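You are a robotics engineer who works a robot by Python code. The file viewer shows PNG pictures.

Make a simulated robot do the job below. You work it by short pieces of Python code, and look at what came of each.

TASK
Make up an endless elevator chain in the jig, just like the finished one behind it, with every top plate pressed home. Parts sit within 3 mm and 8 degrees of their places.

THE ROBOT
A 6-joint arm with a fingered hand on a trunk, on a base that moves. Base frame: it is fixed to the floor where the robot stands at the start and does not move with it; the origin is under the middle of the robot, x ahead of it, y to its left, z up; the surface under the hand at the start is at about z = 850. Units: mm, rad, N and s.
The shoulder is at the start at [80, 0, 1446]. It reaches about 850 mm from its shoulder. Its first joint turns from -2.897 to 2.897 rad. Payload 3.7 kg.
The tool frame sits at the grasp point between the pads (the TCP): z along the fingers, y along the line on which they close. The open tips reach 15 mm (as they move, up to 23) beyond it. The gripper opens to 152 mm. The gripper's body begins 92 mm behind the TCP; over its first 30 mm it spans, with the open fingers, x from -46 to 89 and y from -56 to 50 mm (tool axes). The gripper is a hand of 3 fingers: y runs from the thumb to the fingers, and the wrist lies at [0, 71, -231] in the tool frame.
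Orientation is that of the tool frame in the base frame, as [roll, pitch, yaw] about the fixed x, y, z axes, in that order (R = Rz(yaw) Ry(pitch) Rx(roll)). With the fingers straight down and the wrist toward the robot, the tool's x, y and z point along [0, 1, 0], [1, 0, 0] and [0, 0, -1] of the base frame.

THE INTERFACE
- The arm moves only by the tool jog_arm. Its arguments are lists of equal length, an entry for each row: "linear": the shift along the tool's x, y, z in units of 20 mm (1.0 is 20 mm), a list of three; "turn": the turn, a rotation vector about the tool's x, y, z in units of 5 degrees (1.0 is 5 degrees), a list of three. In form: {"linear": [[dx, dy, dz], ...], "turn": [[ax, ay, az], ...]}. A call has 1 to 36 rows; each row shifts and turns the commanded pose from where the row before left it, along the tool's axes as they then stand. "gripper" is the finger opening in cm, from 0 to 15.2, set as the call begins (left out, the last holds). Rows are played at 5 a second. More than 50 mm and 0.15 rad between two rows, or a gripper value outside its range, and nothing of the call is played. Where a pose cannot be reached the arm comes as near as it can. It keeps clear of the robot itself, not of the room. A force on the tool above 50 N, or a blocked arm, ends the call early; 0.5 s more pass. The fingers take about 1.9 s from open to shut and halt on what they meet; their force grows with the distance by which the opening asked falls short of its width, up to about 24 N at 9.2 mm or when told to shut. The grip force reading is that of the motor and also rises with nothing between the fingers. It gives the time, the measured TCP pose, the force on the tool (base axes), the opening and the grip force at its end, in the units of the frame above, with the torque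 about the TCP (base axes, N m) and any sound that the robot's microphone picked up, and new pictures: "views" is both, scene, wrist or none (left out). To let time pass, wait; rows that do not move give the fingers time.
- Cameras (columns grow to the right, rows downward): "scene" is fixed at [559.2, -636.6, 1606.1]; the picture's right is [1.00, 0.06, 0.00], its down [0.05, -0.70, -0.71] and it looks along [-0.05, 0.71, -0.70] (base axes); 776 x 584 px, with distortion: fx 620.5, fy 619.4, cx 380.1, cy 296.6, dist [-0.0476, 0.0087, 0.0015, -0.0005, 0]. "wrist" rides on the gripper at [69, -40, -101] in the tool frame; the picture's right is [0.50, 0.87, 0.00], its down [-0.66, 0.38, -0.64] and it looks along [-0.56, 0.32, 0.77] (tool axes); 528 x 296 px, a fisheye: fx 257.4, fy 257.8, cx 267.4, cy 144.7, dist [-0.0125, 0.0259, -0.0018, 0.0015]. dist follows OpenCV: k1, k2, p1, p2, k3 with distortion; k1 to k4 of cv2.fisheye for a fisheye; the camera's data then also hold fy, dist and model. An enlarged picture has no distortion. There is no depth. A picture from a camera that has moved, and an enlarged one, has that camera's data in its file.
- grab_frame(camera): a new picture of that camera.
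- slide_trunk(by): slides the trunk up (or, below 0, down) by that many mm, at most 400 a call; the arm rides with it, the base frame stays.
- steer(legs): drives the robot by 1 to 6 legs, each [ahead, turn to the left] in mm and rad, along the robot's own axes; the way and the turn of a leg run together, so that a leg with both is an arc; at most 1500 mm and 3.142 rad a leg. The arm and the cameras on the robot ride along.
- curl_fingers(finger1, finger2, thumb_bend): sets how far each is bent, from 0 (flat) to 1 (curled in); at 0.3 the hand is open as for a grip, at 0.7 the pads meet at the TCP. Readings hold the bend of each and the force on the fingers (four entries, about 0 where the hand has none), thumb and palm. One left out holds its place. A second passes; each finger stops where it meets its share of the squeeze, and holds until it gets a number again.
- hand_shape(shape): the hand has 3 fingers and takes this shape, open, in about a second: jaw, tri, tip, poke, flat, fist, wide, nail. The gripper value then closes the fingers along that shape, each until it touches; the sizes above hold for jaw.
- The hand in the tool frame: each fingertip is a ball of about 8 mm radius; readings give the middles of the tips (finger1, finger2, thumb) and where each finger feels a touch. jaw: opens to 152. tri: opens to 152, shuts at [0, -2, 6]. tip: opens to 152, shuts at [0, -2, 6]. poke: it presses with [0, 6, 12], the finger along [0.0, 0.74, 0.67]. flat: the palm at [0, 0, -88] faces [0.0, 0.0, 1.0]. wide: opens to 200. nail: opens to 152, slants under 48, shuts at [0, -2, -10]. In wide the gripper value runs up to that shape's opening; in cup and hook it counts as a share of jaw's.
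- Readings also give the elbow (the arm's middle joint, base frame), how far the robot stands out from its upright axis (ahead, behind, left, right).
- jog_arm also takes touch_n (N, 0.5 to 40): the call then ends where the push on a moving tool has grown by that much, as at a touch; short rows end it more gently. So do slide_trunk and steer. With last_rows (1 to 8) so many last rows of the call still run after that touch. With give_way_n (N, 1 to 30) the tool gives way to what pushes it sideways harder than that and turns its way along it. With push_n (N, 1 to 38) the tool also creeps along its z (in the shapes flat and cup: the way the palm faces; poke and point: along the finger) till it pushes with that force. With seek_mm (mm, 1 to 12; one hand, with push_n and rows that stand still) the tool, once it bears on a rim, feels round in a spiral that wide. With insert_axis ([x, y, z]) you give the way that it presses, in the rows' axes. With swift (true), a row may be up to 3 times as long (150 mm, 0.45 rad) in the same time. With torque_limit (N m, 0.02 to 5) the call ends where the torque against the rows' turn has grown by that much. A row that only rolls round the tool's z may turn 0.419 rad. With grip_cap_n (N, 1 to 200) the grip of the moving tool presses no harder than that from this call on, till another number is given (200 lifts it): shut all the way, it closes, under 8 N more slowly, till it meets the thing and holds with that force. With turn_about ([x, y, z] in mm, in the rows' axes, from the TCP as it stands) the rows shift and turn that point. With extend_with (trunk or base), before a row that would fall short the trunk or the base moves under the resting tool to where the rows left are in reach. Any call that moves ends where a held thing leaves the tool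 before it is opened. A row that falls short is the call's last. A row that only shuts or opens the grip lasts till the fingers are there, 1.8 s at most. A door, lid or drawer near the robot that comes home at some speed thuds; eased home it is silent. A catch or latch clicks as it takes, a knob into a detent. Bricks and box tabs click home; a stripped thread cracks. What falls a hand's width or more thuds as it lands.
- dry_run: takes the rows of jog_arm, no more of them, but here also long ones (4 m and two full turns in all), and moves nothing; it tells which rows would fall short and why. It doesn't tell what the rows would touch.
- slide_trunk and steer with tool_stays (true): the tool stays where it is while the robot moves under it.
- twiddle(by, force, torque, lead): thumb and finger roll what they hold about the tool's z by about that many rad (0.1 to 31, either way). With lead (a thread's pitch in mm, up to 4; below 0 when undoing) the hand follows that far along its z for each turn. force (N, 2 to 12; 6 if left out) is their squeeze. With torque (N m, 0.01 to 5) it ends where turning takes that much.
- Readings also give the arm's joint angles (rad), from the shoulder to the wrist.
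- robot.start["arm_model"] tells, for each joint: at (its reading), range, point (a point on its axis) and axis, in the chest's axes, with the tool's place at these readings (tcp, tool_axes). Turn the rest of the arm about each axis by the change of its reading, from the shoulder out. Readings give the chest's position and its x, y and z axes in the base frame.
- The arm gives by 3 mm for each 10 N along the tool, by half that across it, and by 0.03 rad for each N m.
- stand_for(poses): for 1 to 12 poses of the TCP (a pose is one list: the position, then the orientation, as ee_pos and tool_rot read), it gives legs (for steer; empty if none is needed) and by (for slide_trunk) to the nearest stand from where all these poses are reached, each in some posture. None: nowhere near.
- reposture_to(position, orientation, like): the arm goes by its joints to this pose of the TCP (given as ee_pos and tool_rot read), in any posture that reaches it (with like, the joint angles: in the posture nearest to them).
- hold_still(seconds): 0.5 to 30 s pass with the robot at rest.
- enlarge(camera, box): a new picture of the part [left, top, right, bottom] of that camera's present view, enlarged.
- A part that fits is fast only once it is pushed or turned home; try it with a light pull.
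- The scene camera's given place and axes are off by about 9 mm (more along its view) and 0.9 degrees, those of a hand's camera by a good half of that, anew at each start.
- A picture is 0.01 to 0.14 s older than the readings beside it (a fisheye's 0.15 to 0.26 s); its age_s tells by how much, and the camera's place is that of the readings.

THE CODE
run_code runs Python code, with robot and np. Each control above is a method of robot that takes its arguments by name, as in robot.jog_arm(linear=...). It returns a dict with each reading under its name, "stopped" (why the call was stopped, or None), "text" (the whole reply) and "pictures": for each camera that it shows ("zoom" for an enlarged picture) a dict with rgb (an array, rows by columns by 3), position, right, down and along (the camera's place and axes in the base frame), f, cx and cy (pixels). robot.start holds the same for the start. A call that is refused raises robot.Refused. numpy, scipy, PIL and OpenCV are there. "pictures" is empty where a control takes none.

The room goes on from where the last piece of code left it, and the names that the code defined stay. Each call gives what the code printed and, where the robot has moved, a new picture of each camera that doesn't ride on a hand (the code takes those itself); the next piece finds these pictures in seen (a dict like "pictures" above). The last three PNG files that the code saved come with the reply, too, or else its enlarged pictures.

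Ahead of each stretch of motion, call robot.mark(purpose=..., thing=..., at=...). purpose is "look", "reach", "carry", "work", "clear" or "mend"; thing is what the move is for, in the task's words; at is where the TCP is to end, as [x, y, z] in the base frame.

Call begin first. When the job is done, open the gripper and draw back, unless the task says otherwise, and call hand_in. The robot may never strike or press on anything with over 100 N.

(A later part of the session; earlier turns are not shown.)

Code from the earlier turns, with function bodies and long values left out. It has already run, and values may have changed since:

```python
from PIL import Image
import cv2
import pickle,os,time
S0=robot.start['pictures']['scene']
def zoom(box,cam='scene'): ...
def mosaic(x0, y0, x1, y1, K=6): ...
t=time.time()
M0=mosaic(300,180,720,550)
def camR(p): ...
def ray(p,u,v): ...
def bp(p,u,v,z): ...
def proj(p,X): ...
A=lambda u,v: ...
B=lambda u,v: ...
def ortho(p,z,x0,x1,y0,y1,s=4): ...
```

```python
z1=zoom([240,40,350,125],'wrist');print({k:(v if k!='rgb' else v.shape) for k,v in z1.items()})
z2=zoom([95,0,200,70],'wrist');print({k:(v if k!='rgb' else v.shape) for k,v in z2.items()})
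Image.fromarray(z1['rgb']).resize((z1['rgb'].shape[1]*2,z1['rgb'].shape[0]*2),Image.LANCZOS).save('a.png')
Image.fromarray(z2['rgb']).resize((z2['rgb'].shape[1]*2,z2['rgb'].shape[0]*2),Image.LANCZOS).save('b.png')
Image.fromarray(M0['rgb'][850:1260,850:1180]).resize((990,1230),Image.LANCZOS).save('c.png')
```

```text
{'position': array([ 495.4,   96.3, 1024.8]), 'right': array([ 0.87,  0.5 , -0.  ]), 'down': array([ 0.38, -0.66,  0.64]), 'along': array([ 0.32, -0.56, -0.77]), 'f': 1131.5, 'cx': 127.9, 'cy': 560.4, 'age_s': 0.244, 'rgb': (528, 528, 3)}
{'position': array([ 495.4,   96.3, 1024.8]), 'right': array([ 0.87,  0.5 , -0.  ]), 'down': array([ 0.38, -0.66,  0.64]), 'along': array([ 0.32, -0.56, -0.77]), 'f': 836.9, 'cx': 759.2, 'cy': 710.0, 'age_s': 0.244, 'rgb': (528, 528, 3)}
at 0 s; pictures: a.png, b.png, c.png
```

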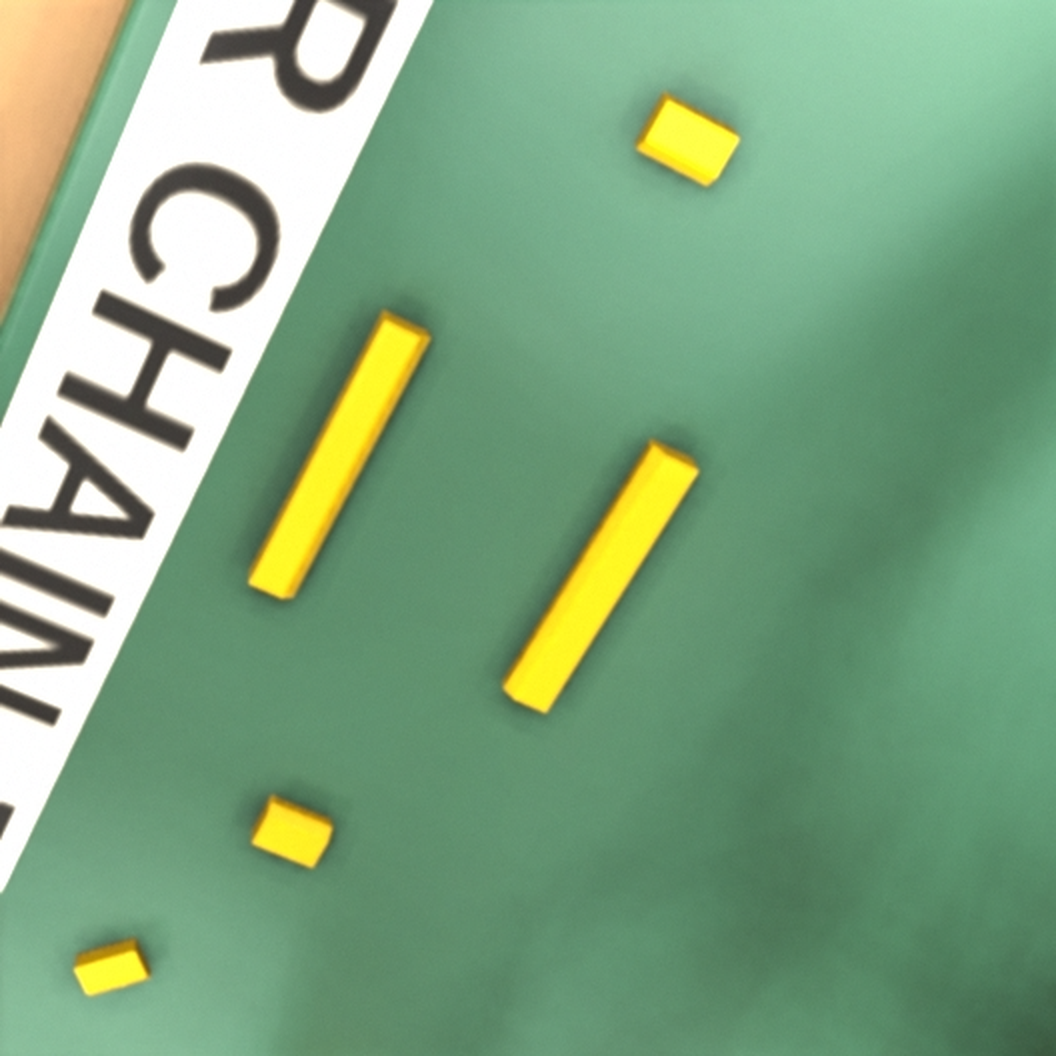

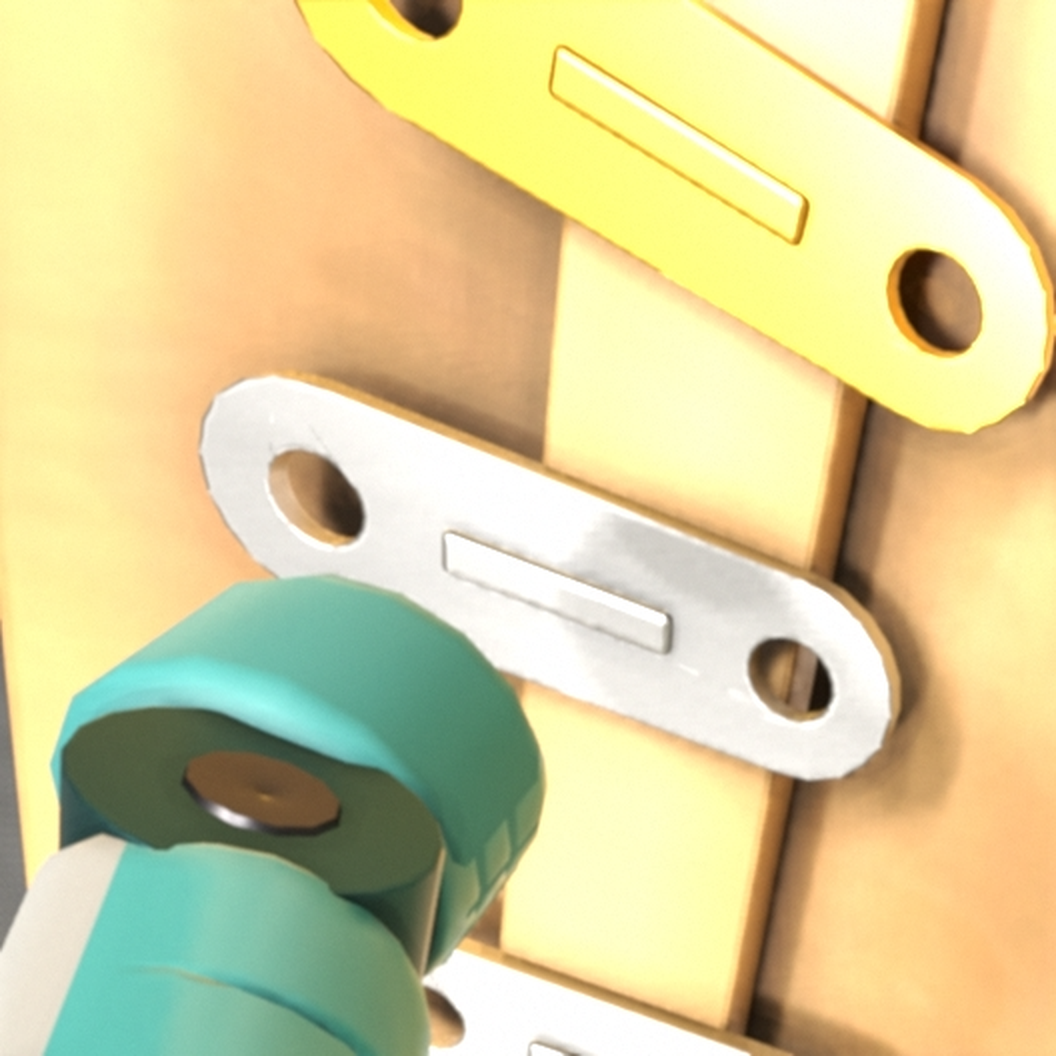

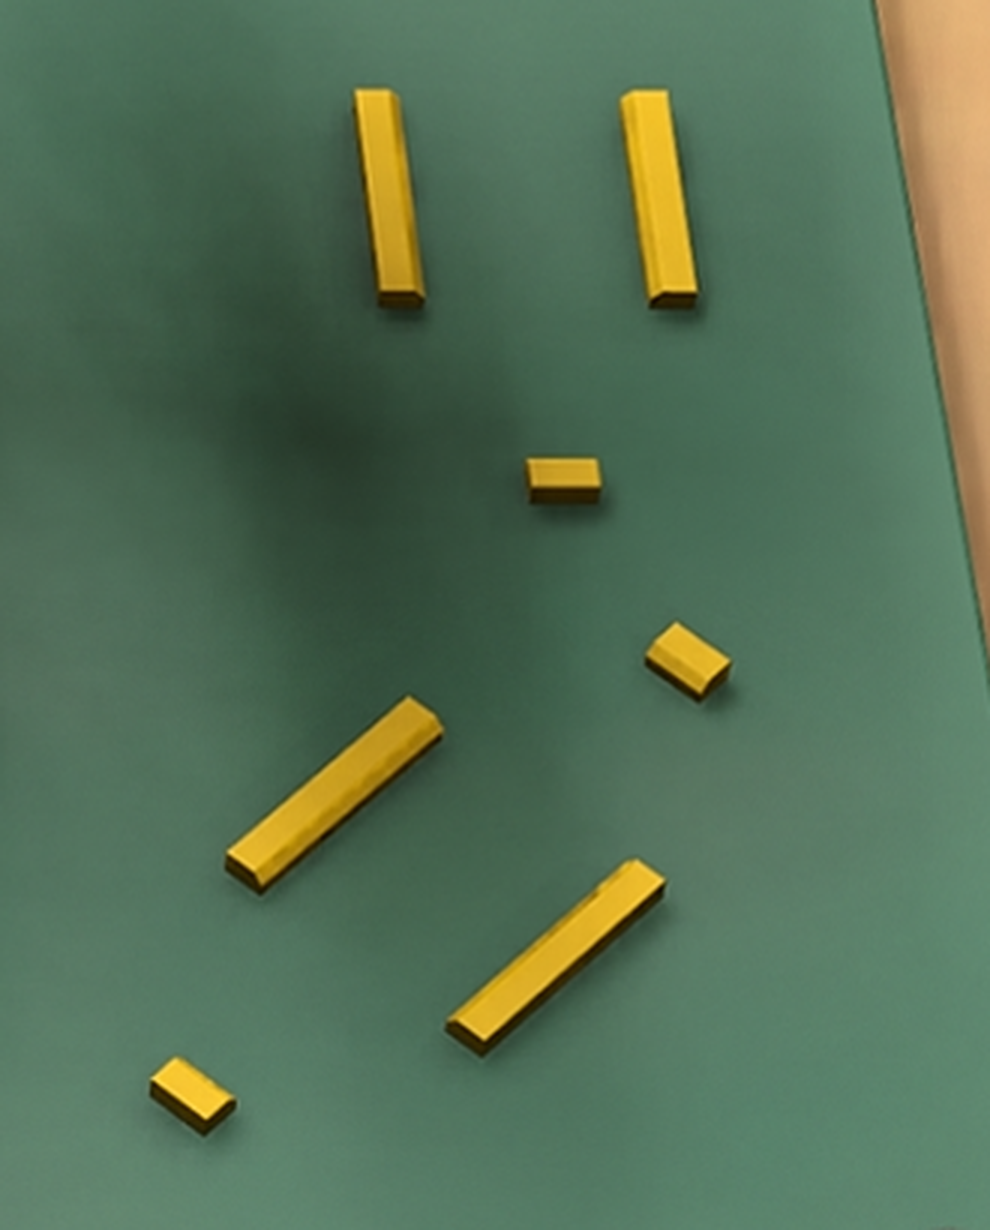

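```python
src = r'''
import numpy as np, cv2, pickle
from PIL import Image
from scipy.spatial.transform import Rotation as Rot
from scipy.optimize import least_squares
from scipy.spatial import ConvexHull
from scipy.ndimage import map_coordinates
def rv(v): return Rot.from_rotvec(v).as_matrix()
def Rz(a): 
    c,s=np.cos(a),np.sin(a); return np.array([[c,-s,0],[s,c,0],[0,0,1.]])
def orth(R):
    U,_,V=np.linalg.svd(R); return U@V
class Cam:
    def __init__(s,p,corr=None):
        R=orth(np.array([p['right'],p['down'],p['along']],float)); o=np.array(p['position'],float)
        if corr is not None:
            o=o+R.T@corr[3:6]; R=rv(np.asarray(corr[:3])*1e-3)@R
        s.R=R;s.o=o;s.f=p['f'];s.cx=p['cx'];s.cy=p['cy'];s.p=p
    def proj(s,X):
        c=(np.atleast_2d(X)-s.o)@s.R.T
        return np.c_[s.f*c[:,0]/c[:,2]+s.cx,s.f*c[:,1]/c[:,2]+s.cy]
    def ray(s,u,v):
        d=np.array([(u-s.cx)/s.f,(v-s.cy)/s.f,1.0])@s.R; return d/np.linalg.norm(d)
    def bp(s,u,v,z):
        d=s.ray(u,v); return s.o+d*(z-s.o[2])/d[2]
def prep(p,sig=0.8):
    if 'flt' not in p: p['flt']=cv2.GaussianBlur(p['rgb'].astype(np.float32),(0,0),sig)
    return p['flt']
def find_edges(p,uv,n,rng,thr=4.0,mask=None):
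    im=prep(p);H,W=im.shape[:2]
    ts=np.arange(-rng-1,rng+1.01,0.5)
    tg=np.c_[-n[:,1],n[:,0]]
    prof=0
    for k in (-1.5,0,1.5):
        q=uv[:,None,:]+ts[None,:,None]*n[:,None,:]+k*tg[:,None,:]
        prof=prof+cv2.remap(im,q[...,0].astype(np.float32),q[...,1].astype(np.float32),cv2.INTER_LINEAR,borderMode=cv2.BORDER_REPLICATE)/3
    g=np.linalg.norm(prof[:,2:]-prof[:,:-2],axis=2);t=ts[1:-1]
    pk=np.zeros_like(g,bool);pk[:,1:-1]=(g[:,1:-1]>=g[:,:-2])&(g[:,1:-1]>g[:,2:])
    sc=np.sqrt(g)*np.exp(-0.5*(t/(0.8*rng))**2)*pk*(g>thr)
    i=np.clip(sc.argmax(1),1,len(t)-2);a=np.arange(len(uv))
    ok=sc[a,i]>0
    d=g[a,i-1]-2*g[a,i]+g[a,i+1]
    off=np.where(np.abs(d)>1e-6,0.5*(g[a,i-1]-g[a,i+1])/np.where(d==0,1,d),0)
    tt=t[i]+0.5*np.clip(off,-1,1)
    ok&=(uv[:,0]>4)&(uv[:,0]<W-5)&(uv[:,1]>4)&(uv[:,1]<H-5)
    mask=p.get('mask') if mask is None else mask
    if mask is not None:
        ok&=~mask[np.clip(uv[:,1].astype(int),0,H-1),np.clip(uv[:,0].astype(int),0,W-1)]
    return uv+tt[:,None]*n,ok
# A term is (pic, camfn(params)->Cam, build(params,cam)->pts(params)->(X,X2))
def efit(x0,free,terms,rngs=(8,5,3,2,2),prior=None,fs=0.6,verbose=False,extra=None):
    x=dict(x0);info=None
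    for rng in rngs:
        obs=[]
        for pic,camfn,build in terms:
            cam=camfn(x);pts=build(x,cam)
            if pts is None: obs.append(None);continue
            X,X2=pts(x)
            if len(X)==0: obs.append(None);continue
            front=((X-cam.o)@cam.R[2])>10
            uv=cam.proj(X);t=cam.proj(X2)-uv;t/=np.linalg.norm(t,axis=1)[:,None]+1e-12
            n=np.c_[-t[:,1],t[:,0]]
            m,ok=find_edges(pic,np.clip(uv,-1e4,1e4),n,rng*pic.get('k',1));ok&=front
            obs.append((camfn,pts,m,n,ok,pic) if ok.any() else None)
        def res(v,split=False):
            y=dict(x);y.update(zip(free,v));out=[]
            for o in obs:
                if o is None:
                    out.append(np.zeros(0));continue
                camfn,pts,m,n,ok,pic=o
                out.append(((camfn(y).proj(pts(y)[0][ok])-m[ok])*n[ok]).sum(1)/pic.get('k',1))
            if split: return out
            if prior: 
                pr=np.array([(y[k]-mu)/sd for k,(mu,sd) in prior.items()])
                out.append(np.repeat(pr/10,100))
            if extra: out.append(extra(y))
            return np.concatenate(out)
        r=least_squares(res,[x[k] for k in free],loss='cauchy',f_scale=max(fs,rng/4),x_scale='jac',max_nfev=12,diff_step=None)
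        x.update(zip(free,r.x))
        rs=res(r.x,True);al=np.concatenate(rs)
        info=dict(n=len(al),inl=float((np.abs(al)<1).mean()),med=float(np.median(np.abs(al))),rs=rs,obs=obs)
        if verbose: print(rng,info['n'],round(info['inl'],2),round(info['med'],2))
    try:
        info['sd']=dict(zip(free,np.sqrt(np.diag(np.linalg.pinv(r.jac.T@r.jac)))*max(info['med']*1.5,0.2)))
    except Exception: pass
    return x,info
def draw(pic,terms,x,box=None,sc=1,col=(255,0,255),base=None):
    im=pic['rgb'] if base is None else base
    H,W=im.shape[:2]
    P=[]
    for p,camfn,build in terms:
        if p is not pic: continue
        cam=camfn(x);pts=build(x,cam)
        if pts is None: continue
        X=pts(x)[0]
        if len(X): P.append(cam.proj(X))
    P=np.concatenate(P) if P else np.zeros((0,2))
    if box=='auto':
        box=[max(0,int(P[:,0].min())-30),max(0,int(P[:,1].min())-30),min(W,int(P[:,0].max())+30),min(H,int(P[:,1].max())+30)]
    if box is None: box=[0,0,W,H]
    im=cv2.resize(np.ascontiguousarray(im[box[1]:box[3],box[0]:box[2]]),None,fx=sc,fy=sc,interpolation=cv2.INTER_CUBIC)
    for u,v in P:
        if abs(u)<2e4 and abs(v)<2e4:
            cv2.circle(im,(int(round(((u-box[0]+.5)*sc-.5)*16)),int(round(((v-box[1]+.5)*sc-.5)*16))),18,col,-1,cv2.LINE_AA,4)
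    return im
def save(name,*ims,cols=None):
    cols=cols or len(ims);rows=[ims[i:i+cols] for i in range(0,len(ims),cols)]
    R=[]
    for r in rows:
        h=max(i.shape[0] for i in r);R.append(np.hstack([np.pad(i,((0,h-i.shape[0]),(0,4),(0,0))) for i in r]))
    w=max(i.shape[1] for i in R)
    Image.fromarray(np.vstack([np.pad(i,((0,4),(0,w-i.shape[1]),(0,0))) for i in R])).save(name)
def hull_build(vertfn,step=1.5):
    # vertfn(x)-> (n_solids,n_vert,3)
    def build(x,cam):
        V=vertfn(x);I=[];J=[];S=[];T=[]
        for k,v in enumerate(V):
            if ((v-cam.o)@cam.R[2]).min()<10: continue
            uv=cam.proj(v);h=ConvexHull(uv).vertices
            for i,j in zip(h,np.roll(h,-1)):
                L=np.linalg.norm(v[i]-v[j]);px=np.linalg.norm(uv[i]-uv[j])
                if px<9: continue
                m=max(1,int(L/step));e=min(0.5,4/px)
                for t in np.linspace(e,1-e,m) if m>1 else [0.5]:
                    I.append(i);J.append(j);S.append(k);T.append(t)
        if not I: return None
        I,J,S=map(np.array,(I,J,S));T=np.array(T)[:,None]
        def pts(y):
            V=vertfn(y);a=V[S,I];b=V[S,J]
            return a+(b-a)*T,a+(b-a)*(T+0.01)
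        return pts
    return build
def verts2d(P):
    d=P/np.sqrt(2);w=P/2+d;l=2*P+d
    return np.array([(-w,2*P),(-w,P),(-w,0),(-w,-P),(-w,-2*P),(-P/2,-l),(P/2,-l),(w,-2*P),(w,-P),(w,0),(w,P),(w,2*P),(P/2,l),(-P/2,l)])
def jig_guides(x):
    V=verts2d(x['P']);out=[]
    h,c,t=x['gh'],x['gc'],x['gt']
    prof=np.array([(0,0),(t,0),(t,h),(c,h),(0,h-c)])
    for k in range(7):
        a,b=V[2*k],V[2*k+1];m=(a+b)/2;e=(b-a)/np.linalg.norm(b-a);n=np.array([-e[1],e[0]])
        for o,al,d,L in ((n,e,x['gw'],x['gl']),(-n,e,x['gw'],x['gl']),(e,n,x['ge'],x['gs']),(-e,n,x['ge'],x['gs'])):
            out.append(np.concatenate([np.c_[m+np.outer(d+prof[:,0],o)+s*L/2*al,prof[:,1]] for s in(-1,1)]))
    return np.array(out)@Rz(x['ja']).T+np.array([x['jx'],x['jy'],x['jz']])
def jig_plate(x):
    v=np.array([(sx*x['bw']/2+x['bx'],sy*x['bl']/2+x['by'],z) for sx in(-1,1) for sy in(-1,1) for z in(-0.3,-x['bt'])])
    return (v@Rz(x['ja']).T+np.array([x['jx'],x['jy'],x['jz']]))[None]
SK=['s0','s1','s2','s3','s4','s5'];WK=['w0','w1','w2','w3','w4','w5']
def scam(p): return lambda x: Cam(p,np.array([x[k] for k in SK]))
def wcam(p): return lambda x: Cam(p,np.array([x[k] for k in WK]))
'''
open('vis.py','w').write(src);exec(src)
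X=dict(P=41.9,gh=2.2,gc=1.0,gt=4,gw=10.2,ge=31.5,gl=24,gs=6,ja=np.radians(3.6),jx=613,jy=66,jz=856,bw=176,bl=301,bx=-4,by=0,bt=6)
X.update({k:0. for k in SK+WK})
T=[(M0,scam(M0),hull_build(jig_guides))]
save('a.png',draw(M0,T,X,[480,480,1250,1350],1.5))
```

```text
at 0 s; pictures: a.png
```

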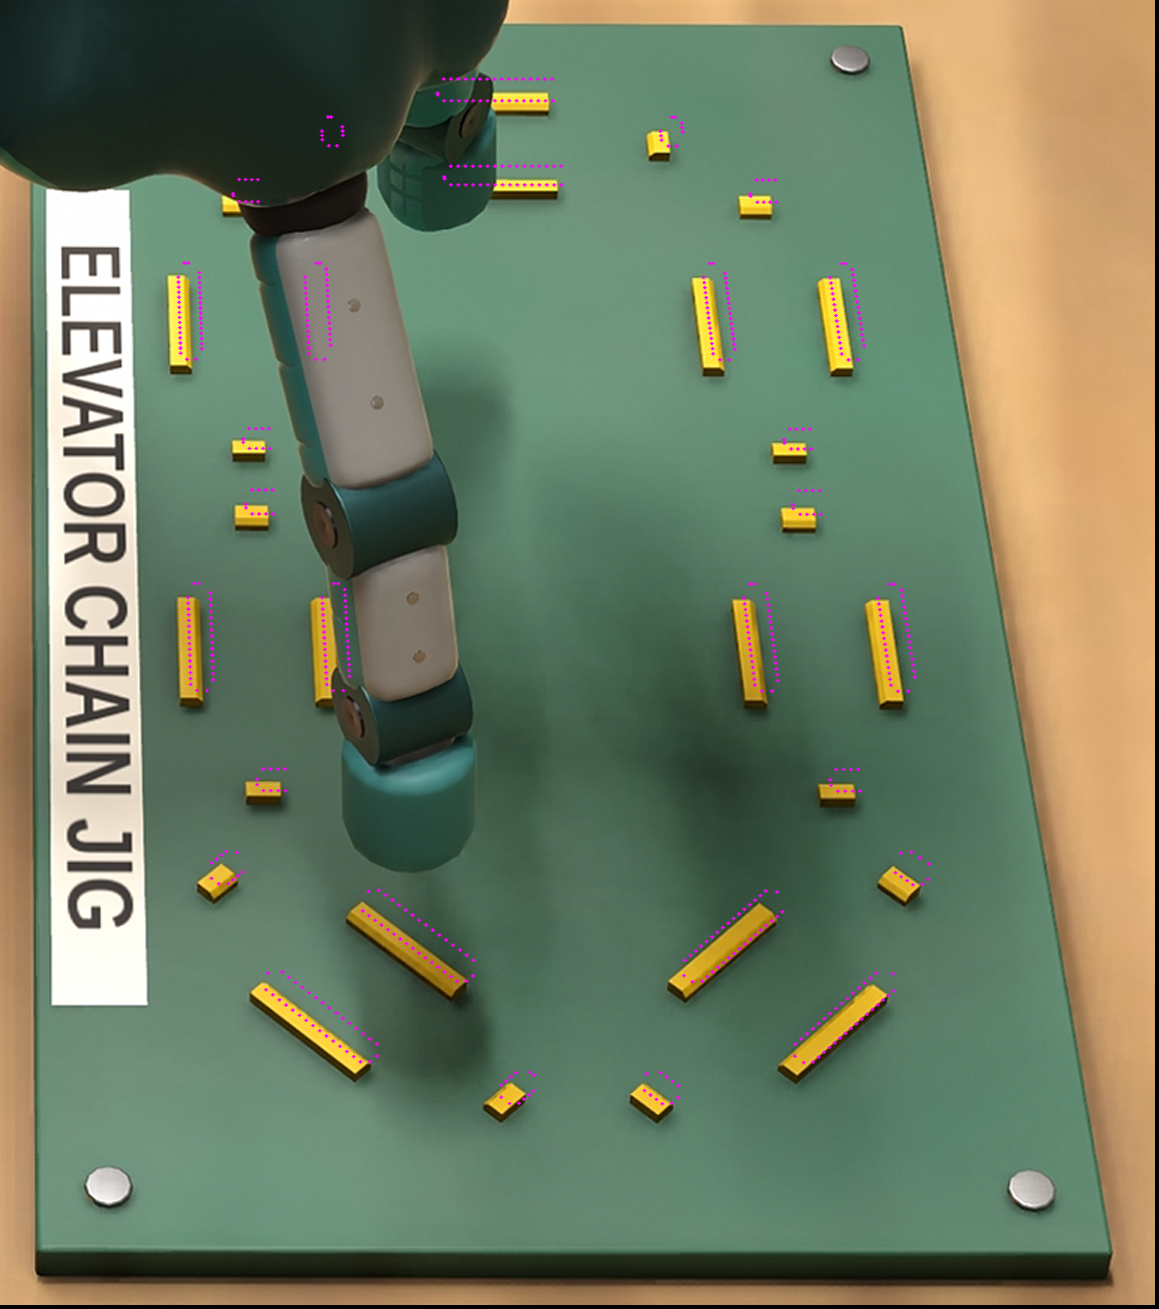

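```python
src2=r'''
def stad(x,z,R,n=10,m=12):
    P=x['P'];a=np.linspace(-np.pi/2,np.pi/2,n);s=np.linspace(-1,1,m+2)[1:-1]
    p=np.concatenate([np.c_[P/2+R*np.cos(a),R*np.sin(a)],np.c_[-s*P/2,s*0+R],np.c_[-P/2-R*np.cos(a),-R*np.sin(a)],np.c_[s*P/2,s*0-R]])
    nn=np.concatenate([np.c_[np.cos(a),np.sin(a)],np.c_[s*0,s*0+1],np.c_[-np.cos(a),-np.sin(a)],np.c_[s*0,s*0-1]])
    return np.c_[p,np.full(len(p),z)],np.c_[-nn[:,1],nn[:,0],np.zeros(len(p))],np.c_[nn,np.zeros(len(p))]
def circ(cx,z,r,n=14):
    a=np.arange(n)*2*np.pi/n;nn=np.c_[np.cos(a),np.sin(a),a*0]
    return nn*r+[cx,0,z],np.c_[-nn[:,1],nn[:,0],a*0],nn
def pose_of(x,nm):
    R=Rz(x[nm+'a'])@rv([x.get(nm+'r',0.),x.get(nm+'p',0.),0]);t=np.array([x[nm+'x'],x[nm+'y'],x[nm+'z'] if nm+'z' in x else x['tz']])
    return R,t
def cyl_occl(Xl,ol,cx,r,z0,z1):
    d=ol-Xl;p=Xl[:,:2]-[cx,0];a=(d[:,:2]**2).sum(1);b=(p*d[:,:2]).sum(1);c=(p**2).sum(1)-r*r
    D=b*b-a*c;s=np.sqrt(np.maximum(D,0));t0=np.maximum((-b-s)/a,0);t1=(-b+s)/a
    za=Xl[:,2]+t0*d[:,2];zb=Xl[:,2]+t1*d[:,2]
    return (D>0)&(t1>0)&(zb>z0)&(za<z1)
def box_occl(Xl,ol,lo,hi):
    d=ol-Xl;d=np.where(np.abs(d)<1e-9,1e-9,d);a=(np.array(lo)-Xl)/d;b=(np.array(hi)-Xl)/d
    t0=np.minimum(a,b).max(1);t1=np.maximum(a,b).min(1)
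    return (t1>np.maximum(t0,0))
def stad_occl(x,Xl,ol,R,z0,z1):
    P=x['P'];return cyl_occl(Xl,ol,-P/2,R,z0,z1)|cyl_occl(Xl,ol,P/2,R,z0,z1)|box_occl(Xl,ol,(-P/2,-R,z0),(P/2,R,z1))
def cyl_sides(ol,cx,r,zs):
    d=ol[:2]-[cx,0];L=np.linalg.norm(d);a0=np.arctan2(d[1],d[0]);da=np.arccos(min(r/L,0.99));out=[]
    for s in(-1,1):
        out.append(np.c_[np.full(len(zs),cx+r*np.cos(a0+s*da)),np.full(len(zs),r*np.sin(a0+s*da)),zs])
    p=np.concatenate(out);return p,np.tile([0,0,1.],(len(p),1)),p*0
def local_edges(kind,x,ol,opt):
    P=x['P'];E=[]
    if kind=='pin':
        E=[('top',stad(x,x['t'],x['R'])),('bot',stad(x,0,x['R']))]
        for s in(-1,1):
            E+=[('side%d'%s,cyl_sides(ol,s*P/2,x['pr'],np.linspace(opt.get('zlo',5),x['ph']-5,12))),('tip%d'%s,circ(s*P/2,x['ph'],x['ptr'],10))]
    elif kind=='blk':
        E=[('top',stad(x,x['bh'],x['Rb'])),('bot',stad(x,0,x['Rb']))]+[('hole%d'%s,circ(s*P/2,x['bh'],x['bhr'])) for s in(-1,1)]
    else:
        E=[('top',stad(x,x['t2'],x['R2'])),('bot',stad(x,0,x['R2']))]+[('hole%d'%s,circ(s*P/2,x['t2'],x['hr'])) for s in(-1,1)]
        if kind=='red':
            w,l,h=x['cw']/2,x['cl']/2,x['ch'];s=np.linspace(-.8,.8,8);o=s*0
            for q in(-1,1):
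                E.append(('ctop',(np.c_[o+q*w,s*l,o+h],np.c_[o,o+1,o],np.c_[o,o,o])))
                E.append(('ctop',(np.c_[s[2:6:3]*w,o[:2]+q*l,o[:2]+h],np.c_[o+1,o,o][:2],np.c_[o,o,o][:2])))
                for r in(-1,1):
                    E.append(('cv',(np.c_[o+q*w,o+r*l,x['t2']+(s+1)/2*(h-x['t2'])],np.c_[o,o,o+1],np.c_[o+q*1e-3,o+r*1e-3,o])))
    names=np.concatenate([[n]*len(e[0]) for n,e in E])
    return names,*[np.concatenate([e[i] for n,e in E]) for i in range(3)]
def part_build(kind,nm,posefn=None,**opt):
    posefn=posefn or (lambda x:pose_of(x,nm))
    def build(x,cam):
        R,t=posefn(x);ol=(cam.o-t)@R;P=x['P']
        names,Xl,Tl,Nl=local_edges(kind,x,ol,opt)
        v=ol-Xl;v/=np.linalg.norm(v,axis=1)[:,None];fac=(v*Nl).sum(1)
        keep=np.ones(len(Xl),bool);keep[(names=='bot')&(fac<0.2)]=False
        if kind!='blk' and not opt.get('fronttop',True): keep[(names=='top')&(fac>0.0)]=False
        if kind=='pin':
            fl=(names=='top')|(names=='bot')
            for s in(-1,1):
                oc=cyl_occl(Xl,ol,s*P/2,x['pr']+0.8,2,x['ph'])
                keep&=~(oc&(names!='side%d'%s)&(names!='tip%d'%s))
        if kind=='blk':
            keep&=~((names=='bot')&stad_occl(x,Xl+Nl*0.01,ol,x['Rb']-0.01,5,x['bh']))
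        if kind=='red':
            oc=box_occl(Xl,ol,(-x['cw']/2-.5,-x['cl']/2-.5,1),(x['cw']/2+.5,x['cl']/2+.5,x['ch']+.5))
            keep&=~(oc&(names!='ctop')&(names!='cv'))
            keep&=~((names=='cv')&(v[:,0]*Nl[:,0]<0)&(v[:,1]*Nl[:,1]<0))
        for o in opt.get('skip',()): keep&=np.array([not n.startswith(o) for n in names])
        if opt.get('occl'): keep&=~opt['occl'](Xl@R.T+t,cam)
        def pts(y):
            R,t=posefn(y);_,Xl,Tl,_=local_edges(kind,y,ol,opt)
            return Xl[keep]@R.T+t,(Xl[keep]+0.1*Tl[keep])@R.T+t
        return pts
    return build
'''
open('vis2.py','w').write(src2);exec(src2)
X.update(jx=611.2,jy=62.5)
m=np.zeros(M0['rgb'].shape[:2],np.uint8)
cv2.fillPoly(m,[np.array([(380,0),(830,0),(815,640),(750,645),(790,830),(800,1070),(700,1070),(690,850),(630,640),(500,610)])],1)
M0['mask']=m>0
X,inf=efit(X,['jx','jy','ja','P'],T,rngs=(8,5),verbose=True)
X,inf=efit(X,['jx','jy','ja','P','gh','gt','gw','ge','gl','gs'],T,rngs=(3,2,2),verbose=True)
print({k:round(float(v),2) for k,v in X.items()})
X.update(tz=850,t=2.5,R=9.5,pr=3.5,ph=37,ptr=1.7,bh=25,Rb=9.5,bhr=4,t2=2.5,R2=9.5,hr=3.8,cw=4,cl=19,ch=24)
parts={}
def addpart(nm,kind,a,b,h,z=None):
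    c=Cam(M0,np.array([X[k] for k in SK]));zz=(z or X['tz'])+h
    p,q=c.bp(*a,zz),c.bp(*b,zz);mm=(p+q)/2
    X[nm+'x'],X[nm+'y']=mm[:2];X[nm+'a']=np.arctan2(q[1]-p[1],q[0]-p[0])
    if z: X[nm+'z']=z
    parts[nm]=kind;print(nm,mm,np.degrees(X[nm+'a']).round(1),np.linalg.norm(p-q).round(2))
Bq=lambda u,v:(u+1100,v+1000);C=lambda u,v:(u+100,v)
addpart('p1','pin',A(514,129),A(693,145),37);addpart('p2','pin',A(1149,144),A(1331,154),37)
addpart('p3','pin',A(180,450),A(336,346),37);addpart('p4','pin',A(706,496),A(870,605),37)
addpart('p5','pin',C(212,235),C(302,297),37);addpart('p6','pin',C(1182,225),C(1275,293),37);addpart('p7','pin',C(1345,119),C(1389,55),37)
addpart('b1','blk',A(166,764),A(369,766),25);addpart('b2','blk',A(1133,411),A(1249,563),25)
addpart('b3','blk',Bq(468,468),Bq(631,574),25);addpart('b4','blk',Bq(908,707),Bq(1056,639),25);addpart('b5','blk',C(148,165),C(147,90),25)
addpart('r1','red',Bq(322,206),Bq(311,79),2.5);addpart('r2','red',Bq(835,467),Bq(1000,450),2.5)
addpart('y1','top',B(129,420),B(280,432),2.5,856);addpart('t1','top',B(98,536),B(254,531),2.5,856);addpart('t2','top',B(130,685),B(292,683),2.5,856);addpart('t3','top',B(89,867),B(258,857),2.5,856)
TP=[(M0,scam(M0),part_build(k,n)) for n,k in parts.items()]
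save('a.png',draw(M0,TP,X,[50,1200,1450,2150],1));save('b.png',draw(M0,TP,X,[1200,1000,2300,1850],1.3))
```

```text
8 513 0.52 0.96
5 500 0.65 0.63
3 498 0.82 0.36
2 487 0.89 0.29
2 487 0.95 0.28
{'P': 41.74, 'gh': 2.73, 'gc': 1.0, 'gt': 3.72, 'gw': 10.23, 'ge': 31.13, 'gl': 24.11, 'gs': 5.89, 'ja': 0.06, 'jx': 610.95, 'jy': 61.74, 'jz': 856.0, 'bw': 176.0, 'bl': 301.0, 'bx': -4.0, 'by': 0.0, 'bt': 6.0, 's0': 0.0, 's1': 0.0, 's2': 0.0, 's3': 0.0, 's4': 0.0, 's5': 0.0, 'w0': 0.0, 'w1': 0.0, 'w2': 0.0, 'w3': 0.0, 'w4': 0.0, 'w5': 0.0}
p1 [ 555.52 -136.35  887.  ] -2.4 41.53
p2 [ 702.16 -130.24  887.  ] -0.1 41.67
p3 [ 483.26 -209.19  887.  ] 41.6 41.77
p4 [ 598.53 -238.27  887.  ] -33.5 41.67
p5 [461.96 275.84 887.  ] -43.5 42.26
p6 [763.67 298.78 887.  ] -51.9 41.44
p7 [818.24 393.72 887.  ] 63.1 41.66
b1 [ 492.84 -286.96  875.  ] 3.1 41.76
b2 [ 686.68 -210.7   875.  ] -57.4 41.93
b3 [ 794.94 -149.12  875.  ] -38.6 41.79
b4 [ 884.36 -182.53  875.  ] 27.7 41.41
b5 [417.94 362.15 875.  ] 96.7 41.67
r1 [760.6  -23.54 852.5 ] 87.4 41.6
r2 [ 892.75 -111.12  852.5 ] 10.4 41.03
y1 [451.8   62.42 858.5 ] -2.5 42.08
t1 [448.46  22.53 858.5 ] 6.1 41.79
t2 [463.32 -28.54 858.5 ] 4.6 41.82
t3 [460.08 -85.53 858.5 ] 7.9 41.79
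at 0 s; pictures: a.png, b.png
```

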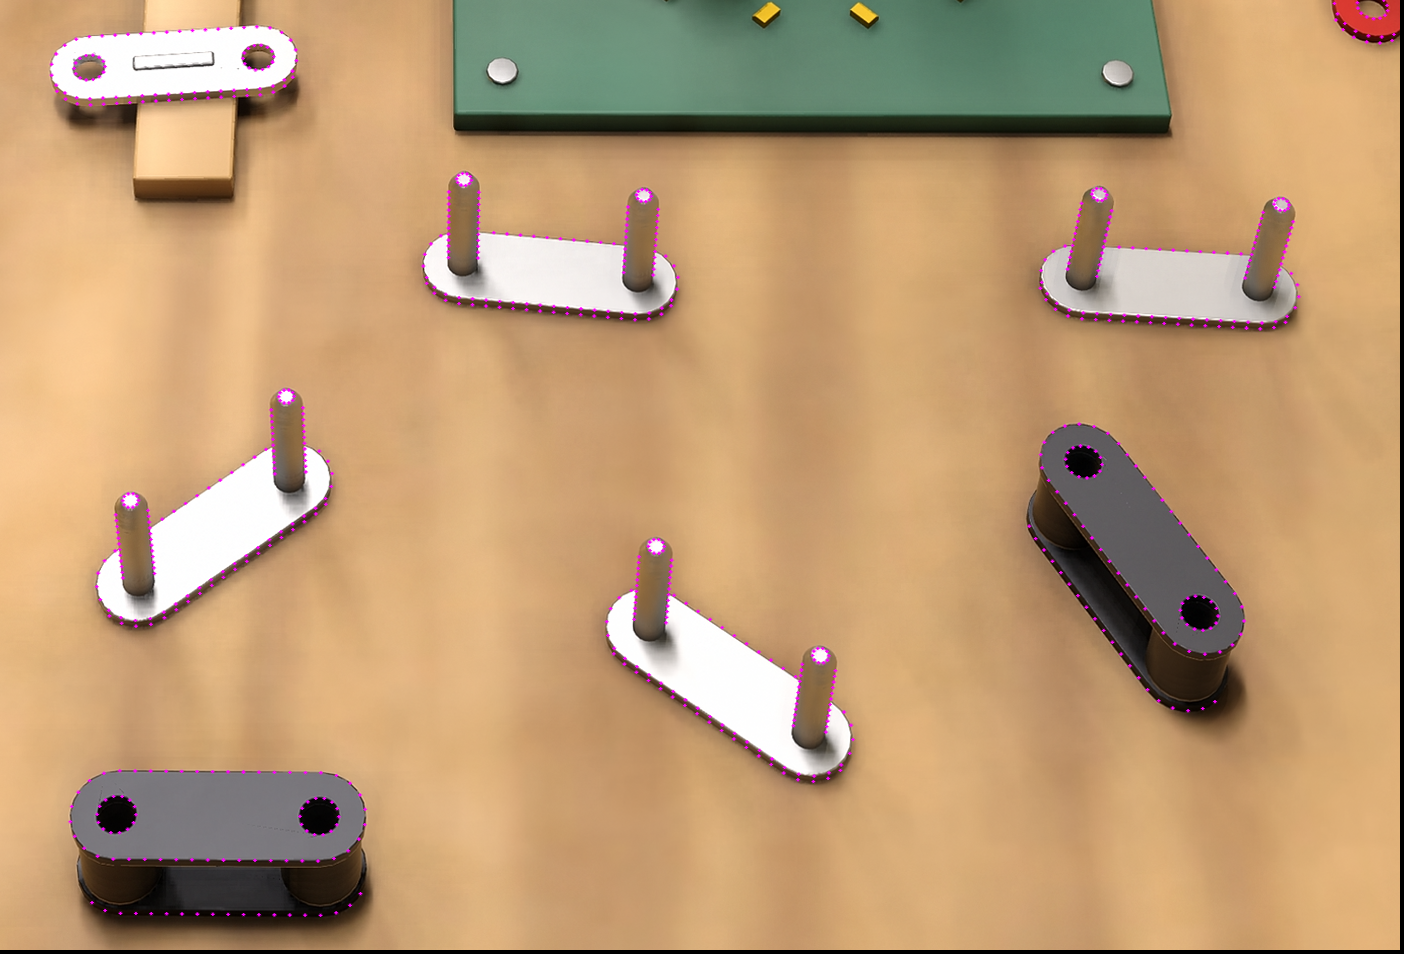

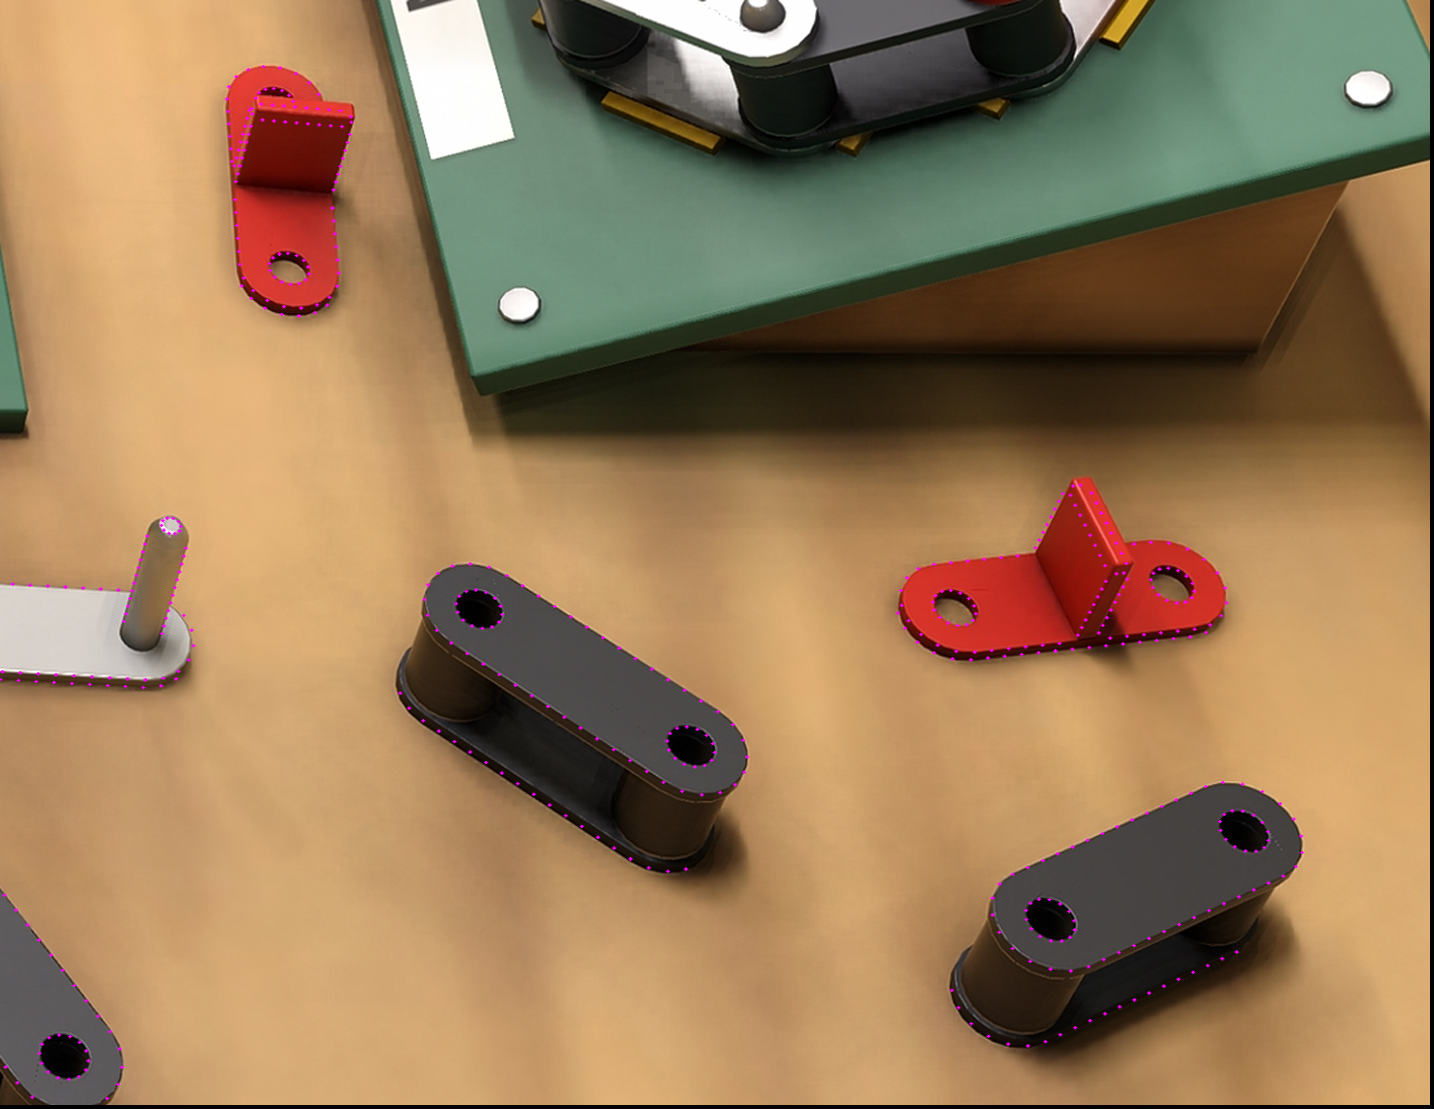

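```python
src3=r'''
def fish(p,Xw,corr=None):
    c=Cam(p,corr);q=(np.atleast_2d(Xw)-c.o)@c.R.T
    r=np.hypot(q[:,0],q[:,1]);th=np.arctan2(r,q[:,2]);k=p['dist']
    td=th*(1+k[0]*th**2+k[1]*th**4+k[2]*th**6+k[3]*th**8)
    return np.c_[p['f']*td*q[:,0]/r+p['cx'],p['fy']*td*q[:,1]/r+p['cy']]
def zoom(box,cam='scene'):
    return robot.enlarge(camera=cam,box=[int(b) for b in box])['pictures']['zoom']
def wgrab(): return robot.grab_frame(camera='wrist')['pictures']['wrist']
def wtile(u,v,s=96):
    u=np.clip(u-s/2,0,528-s);v=np.clip(v-s/2,0,296-s)
    return zoom([u,v,u+s,v+s],'wrist')
def wz(w,pts,marg=10,smin=88):
    uv=fish(w,pts,np.array([X[k] for k in WK]));lo=uv.min(0);hi=uv.max(0);c=(lo+hi)/2
    return wtile(c[0],c[1],int(min(290,max(smin,(hi-lo).max()+2*marg))))
def sz(pt,w=129):
    c=Cam(S0,np.array([X[k] for k in SK]));u,v=c.proj(pt)[0]
    a=(u-380.1)/620.5;b=(v-296.6)/620.5;r2=a*a+b*b;k=1-0.0476*r2+0.0087*r2*r2
    u=380.1+620.5*a*k;v=296.6+619.4*b*k;h=int(round(w*584/776))
    u=np.clip(u-w/2,0,776-w);v=np.clip(v-h/2,0,584-h)
    return zoom([u,v,int(u)+w,int(v)+h])
'''
open('vis3.py','w').write(src3);exec(src3)
W0=[wtile(u,v,s) for u,v,s in [(295,80,100),(330,20,90),(270,150,90),(345,150,100),(450,45,90),(145,40,90),(150,120,90),(205,210,90),(310,230,90)]]
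pickle.dump(W0,open('W0.pkl','wb'))
TW=[]
for p in W0:
    TW.append((p,wcam(p),hull_build(jig_guides)))
    for n in ['p1','p2','p4','t1','t2','t3','y1']: TW.append((p,wcam(p),part_build(parts[n],n)))
save('a.png',*[draw(p,TW,X) for p in W0],cols=3)
```

```text
at 0 s; pictures: a.png
```

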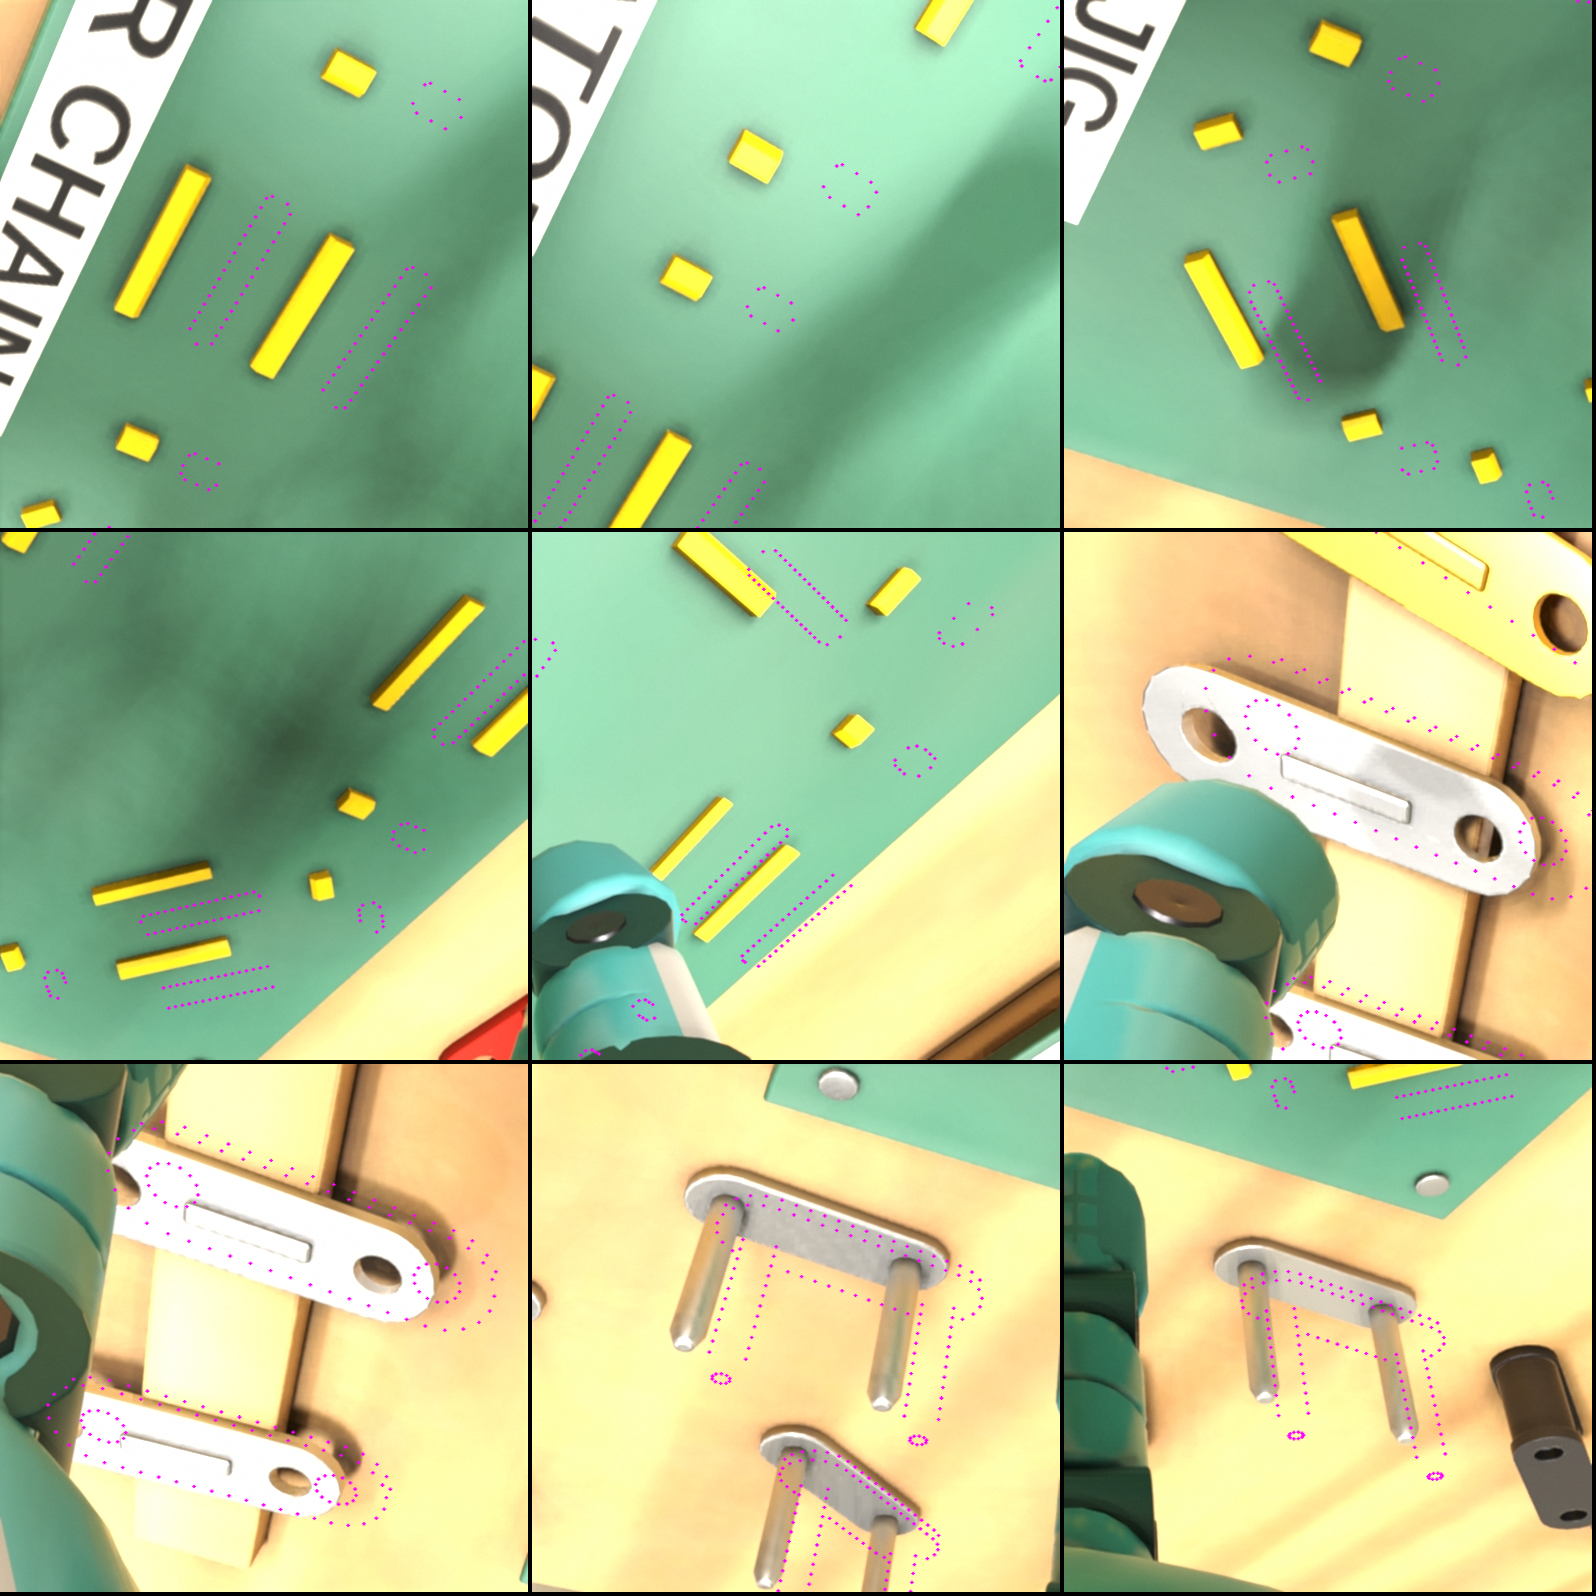

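```python
src4=r'''
AM=robot.start['arm_model']
JI=[0,1,3,4,5,6]
Q0=np.array(AM['at'])[JI];QR=np.array(AM['range'])[JI];PT=np.array(AM['point'])[JI];AX=np.array(AM['axis'])[JI];AX/=np.linalg.norm(AX,axis=1)[:,None]
TC0=np.array(AM['tcp']);TR0=orth(np.array(AM['tool_axes']).T)
def rod(a,t):
    K=np.array([[0,-a[2],a[1]],[a[2],0,-a[0]],[-a[1],a[0],0]]);return np.eye(3)+np.sin(t)*K+(1-np.cos(t))*K@K
def fk(q,full=False):
    R=np.eye(3);t=np.zeros(3);ps=[];ax=[]
    for i in range(6):
        ps.append(R@PT[i]+t);ax.append(R@AX[i])
        Ri=rod(AX[i],q[i]-Q0[i]);t=t+R@(PT[i]-Ri@PT[i]);R=R@Ri
    if full: return R@TC0+t,R@TR0,np.array(ps),np.array(ax)
    return R@TC0+t,R@TR0
def Rdown(psi): return Rz(psi)@np.diag([1.,-1,-1])
def ik(p,R,q,it=40):
    q=np.array(q,float)
    for _ in range(it):
        t,Rq,ps,ax=fk(q,True)
        e=np.r_[p-t,200*Rot.from_matrix(R@Rq.T).as_rotvec()]
        if np.abs(e).max()<0.02: break
        J=np.r_[np.cross(ax,t-ps).T,200*ax.T]
        dq=J.T@np.linalg.solve(J@J.T+25*np.eye(6),e);dq*=min(1,0.4/np.abs(dq).max());q+=dq
    return q,np.abs(e).max()
def margin(q): return np.minimum(q-QR[:,0],QR[:,1]-q)
'''
open('kin.py','w').write(src4);exec(src4)
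for e in (0.035,0.2,0.436,0.8,1.2,2,2.5):
    q=Q0.copy();q[2]=e;t,R,ps,ax=fk(q,True);print(e,np.linalg.norm(ps[4]-ps[1]))
print(robot.stand_for(poses=[[893,-111,885,3.1416,0,-1.0],[818,394,890,3.1416,0,-1.0],[418,362,885,3.1416,0,0],[493,-287,885,3.1416,0,0]])['text'])
Image.fromarray(zoom([30,390,330,584])['rgb']).save('a.png')
Image.fromarray(zoom([0,0,150,150],'wrist')['rgb']).save('b.png')
Image.fromarray(zoom([250,500,520,584])['rgb']).save('c.png')
```

```text
0.035 604.2110076281178
0.2 607.1051934328971
0.436 604.1902306087703
0.8 583.558465994941
1.2 539.1502781797413
2 390.54881531297326
2.5 267.50245220184337
legs: None
by: None
at 0 s; pictures: scene, a.png, b.png, c.png
```

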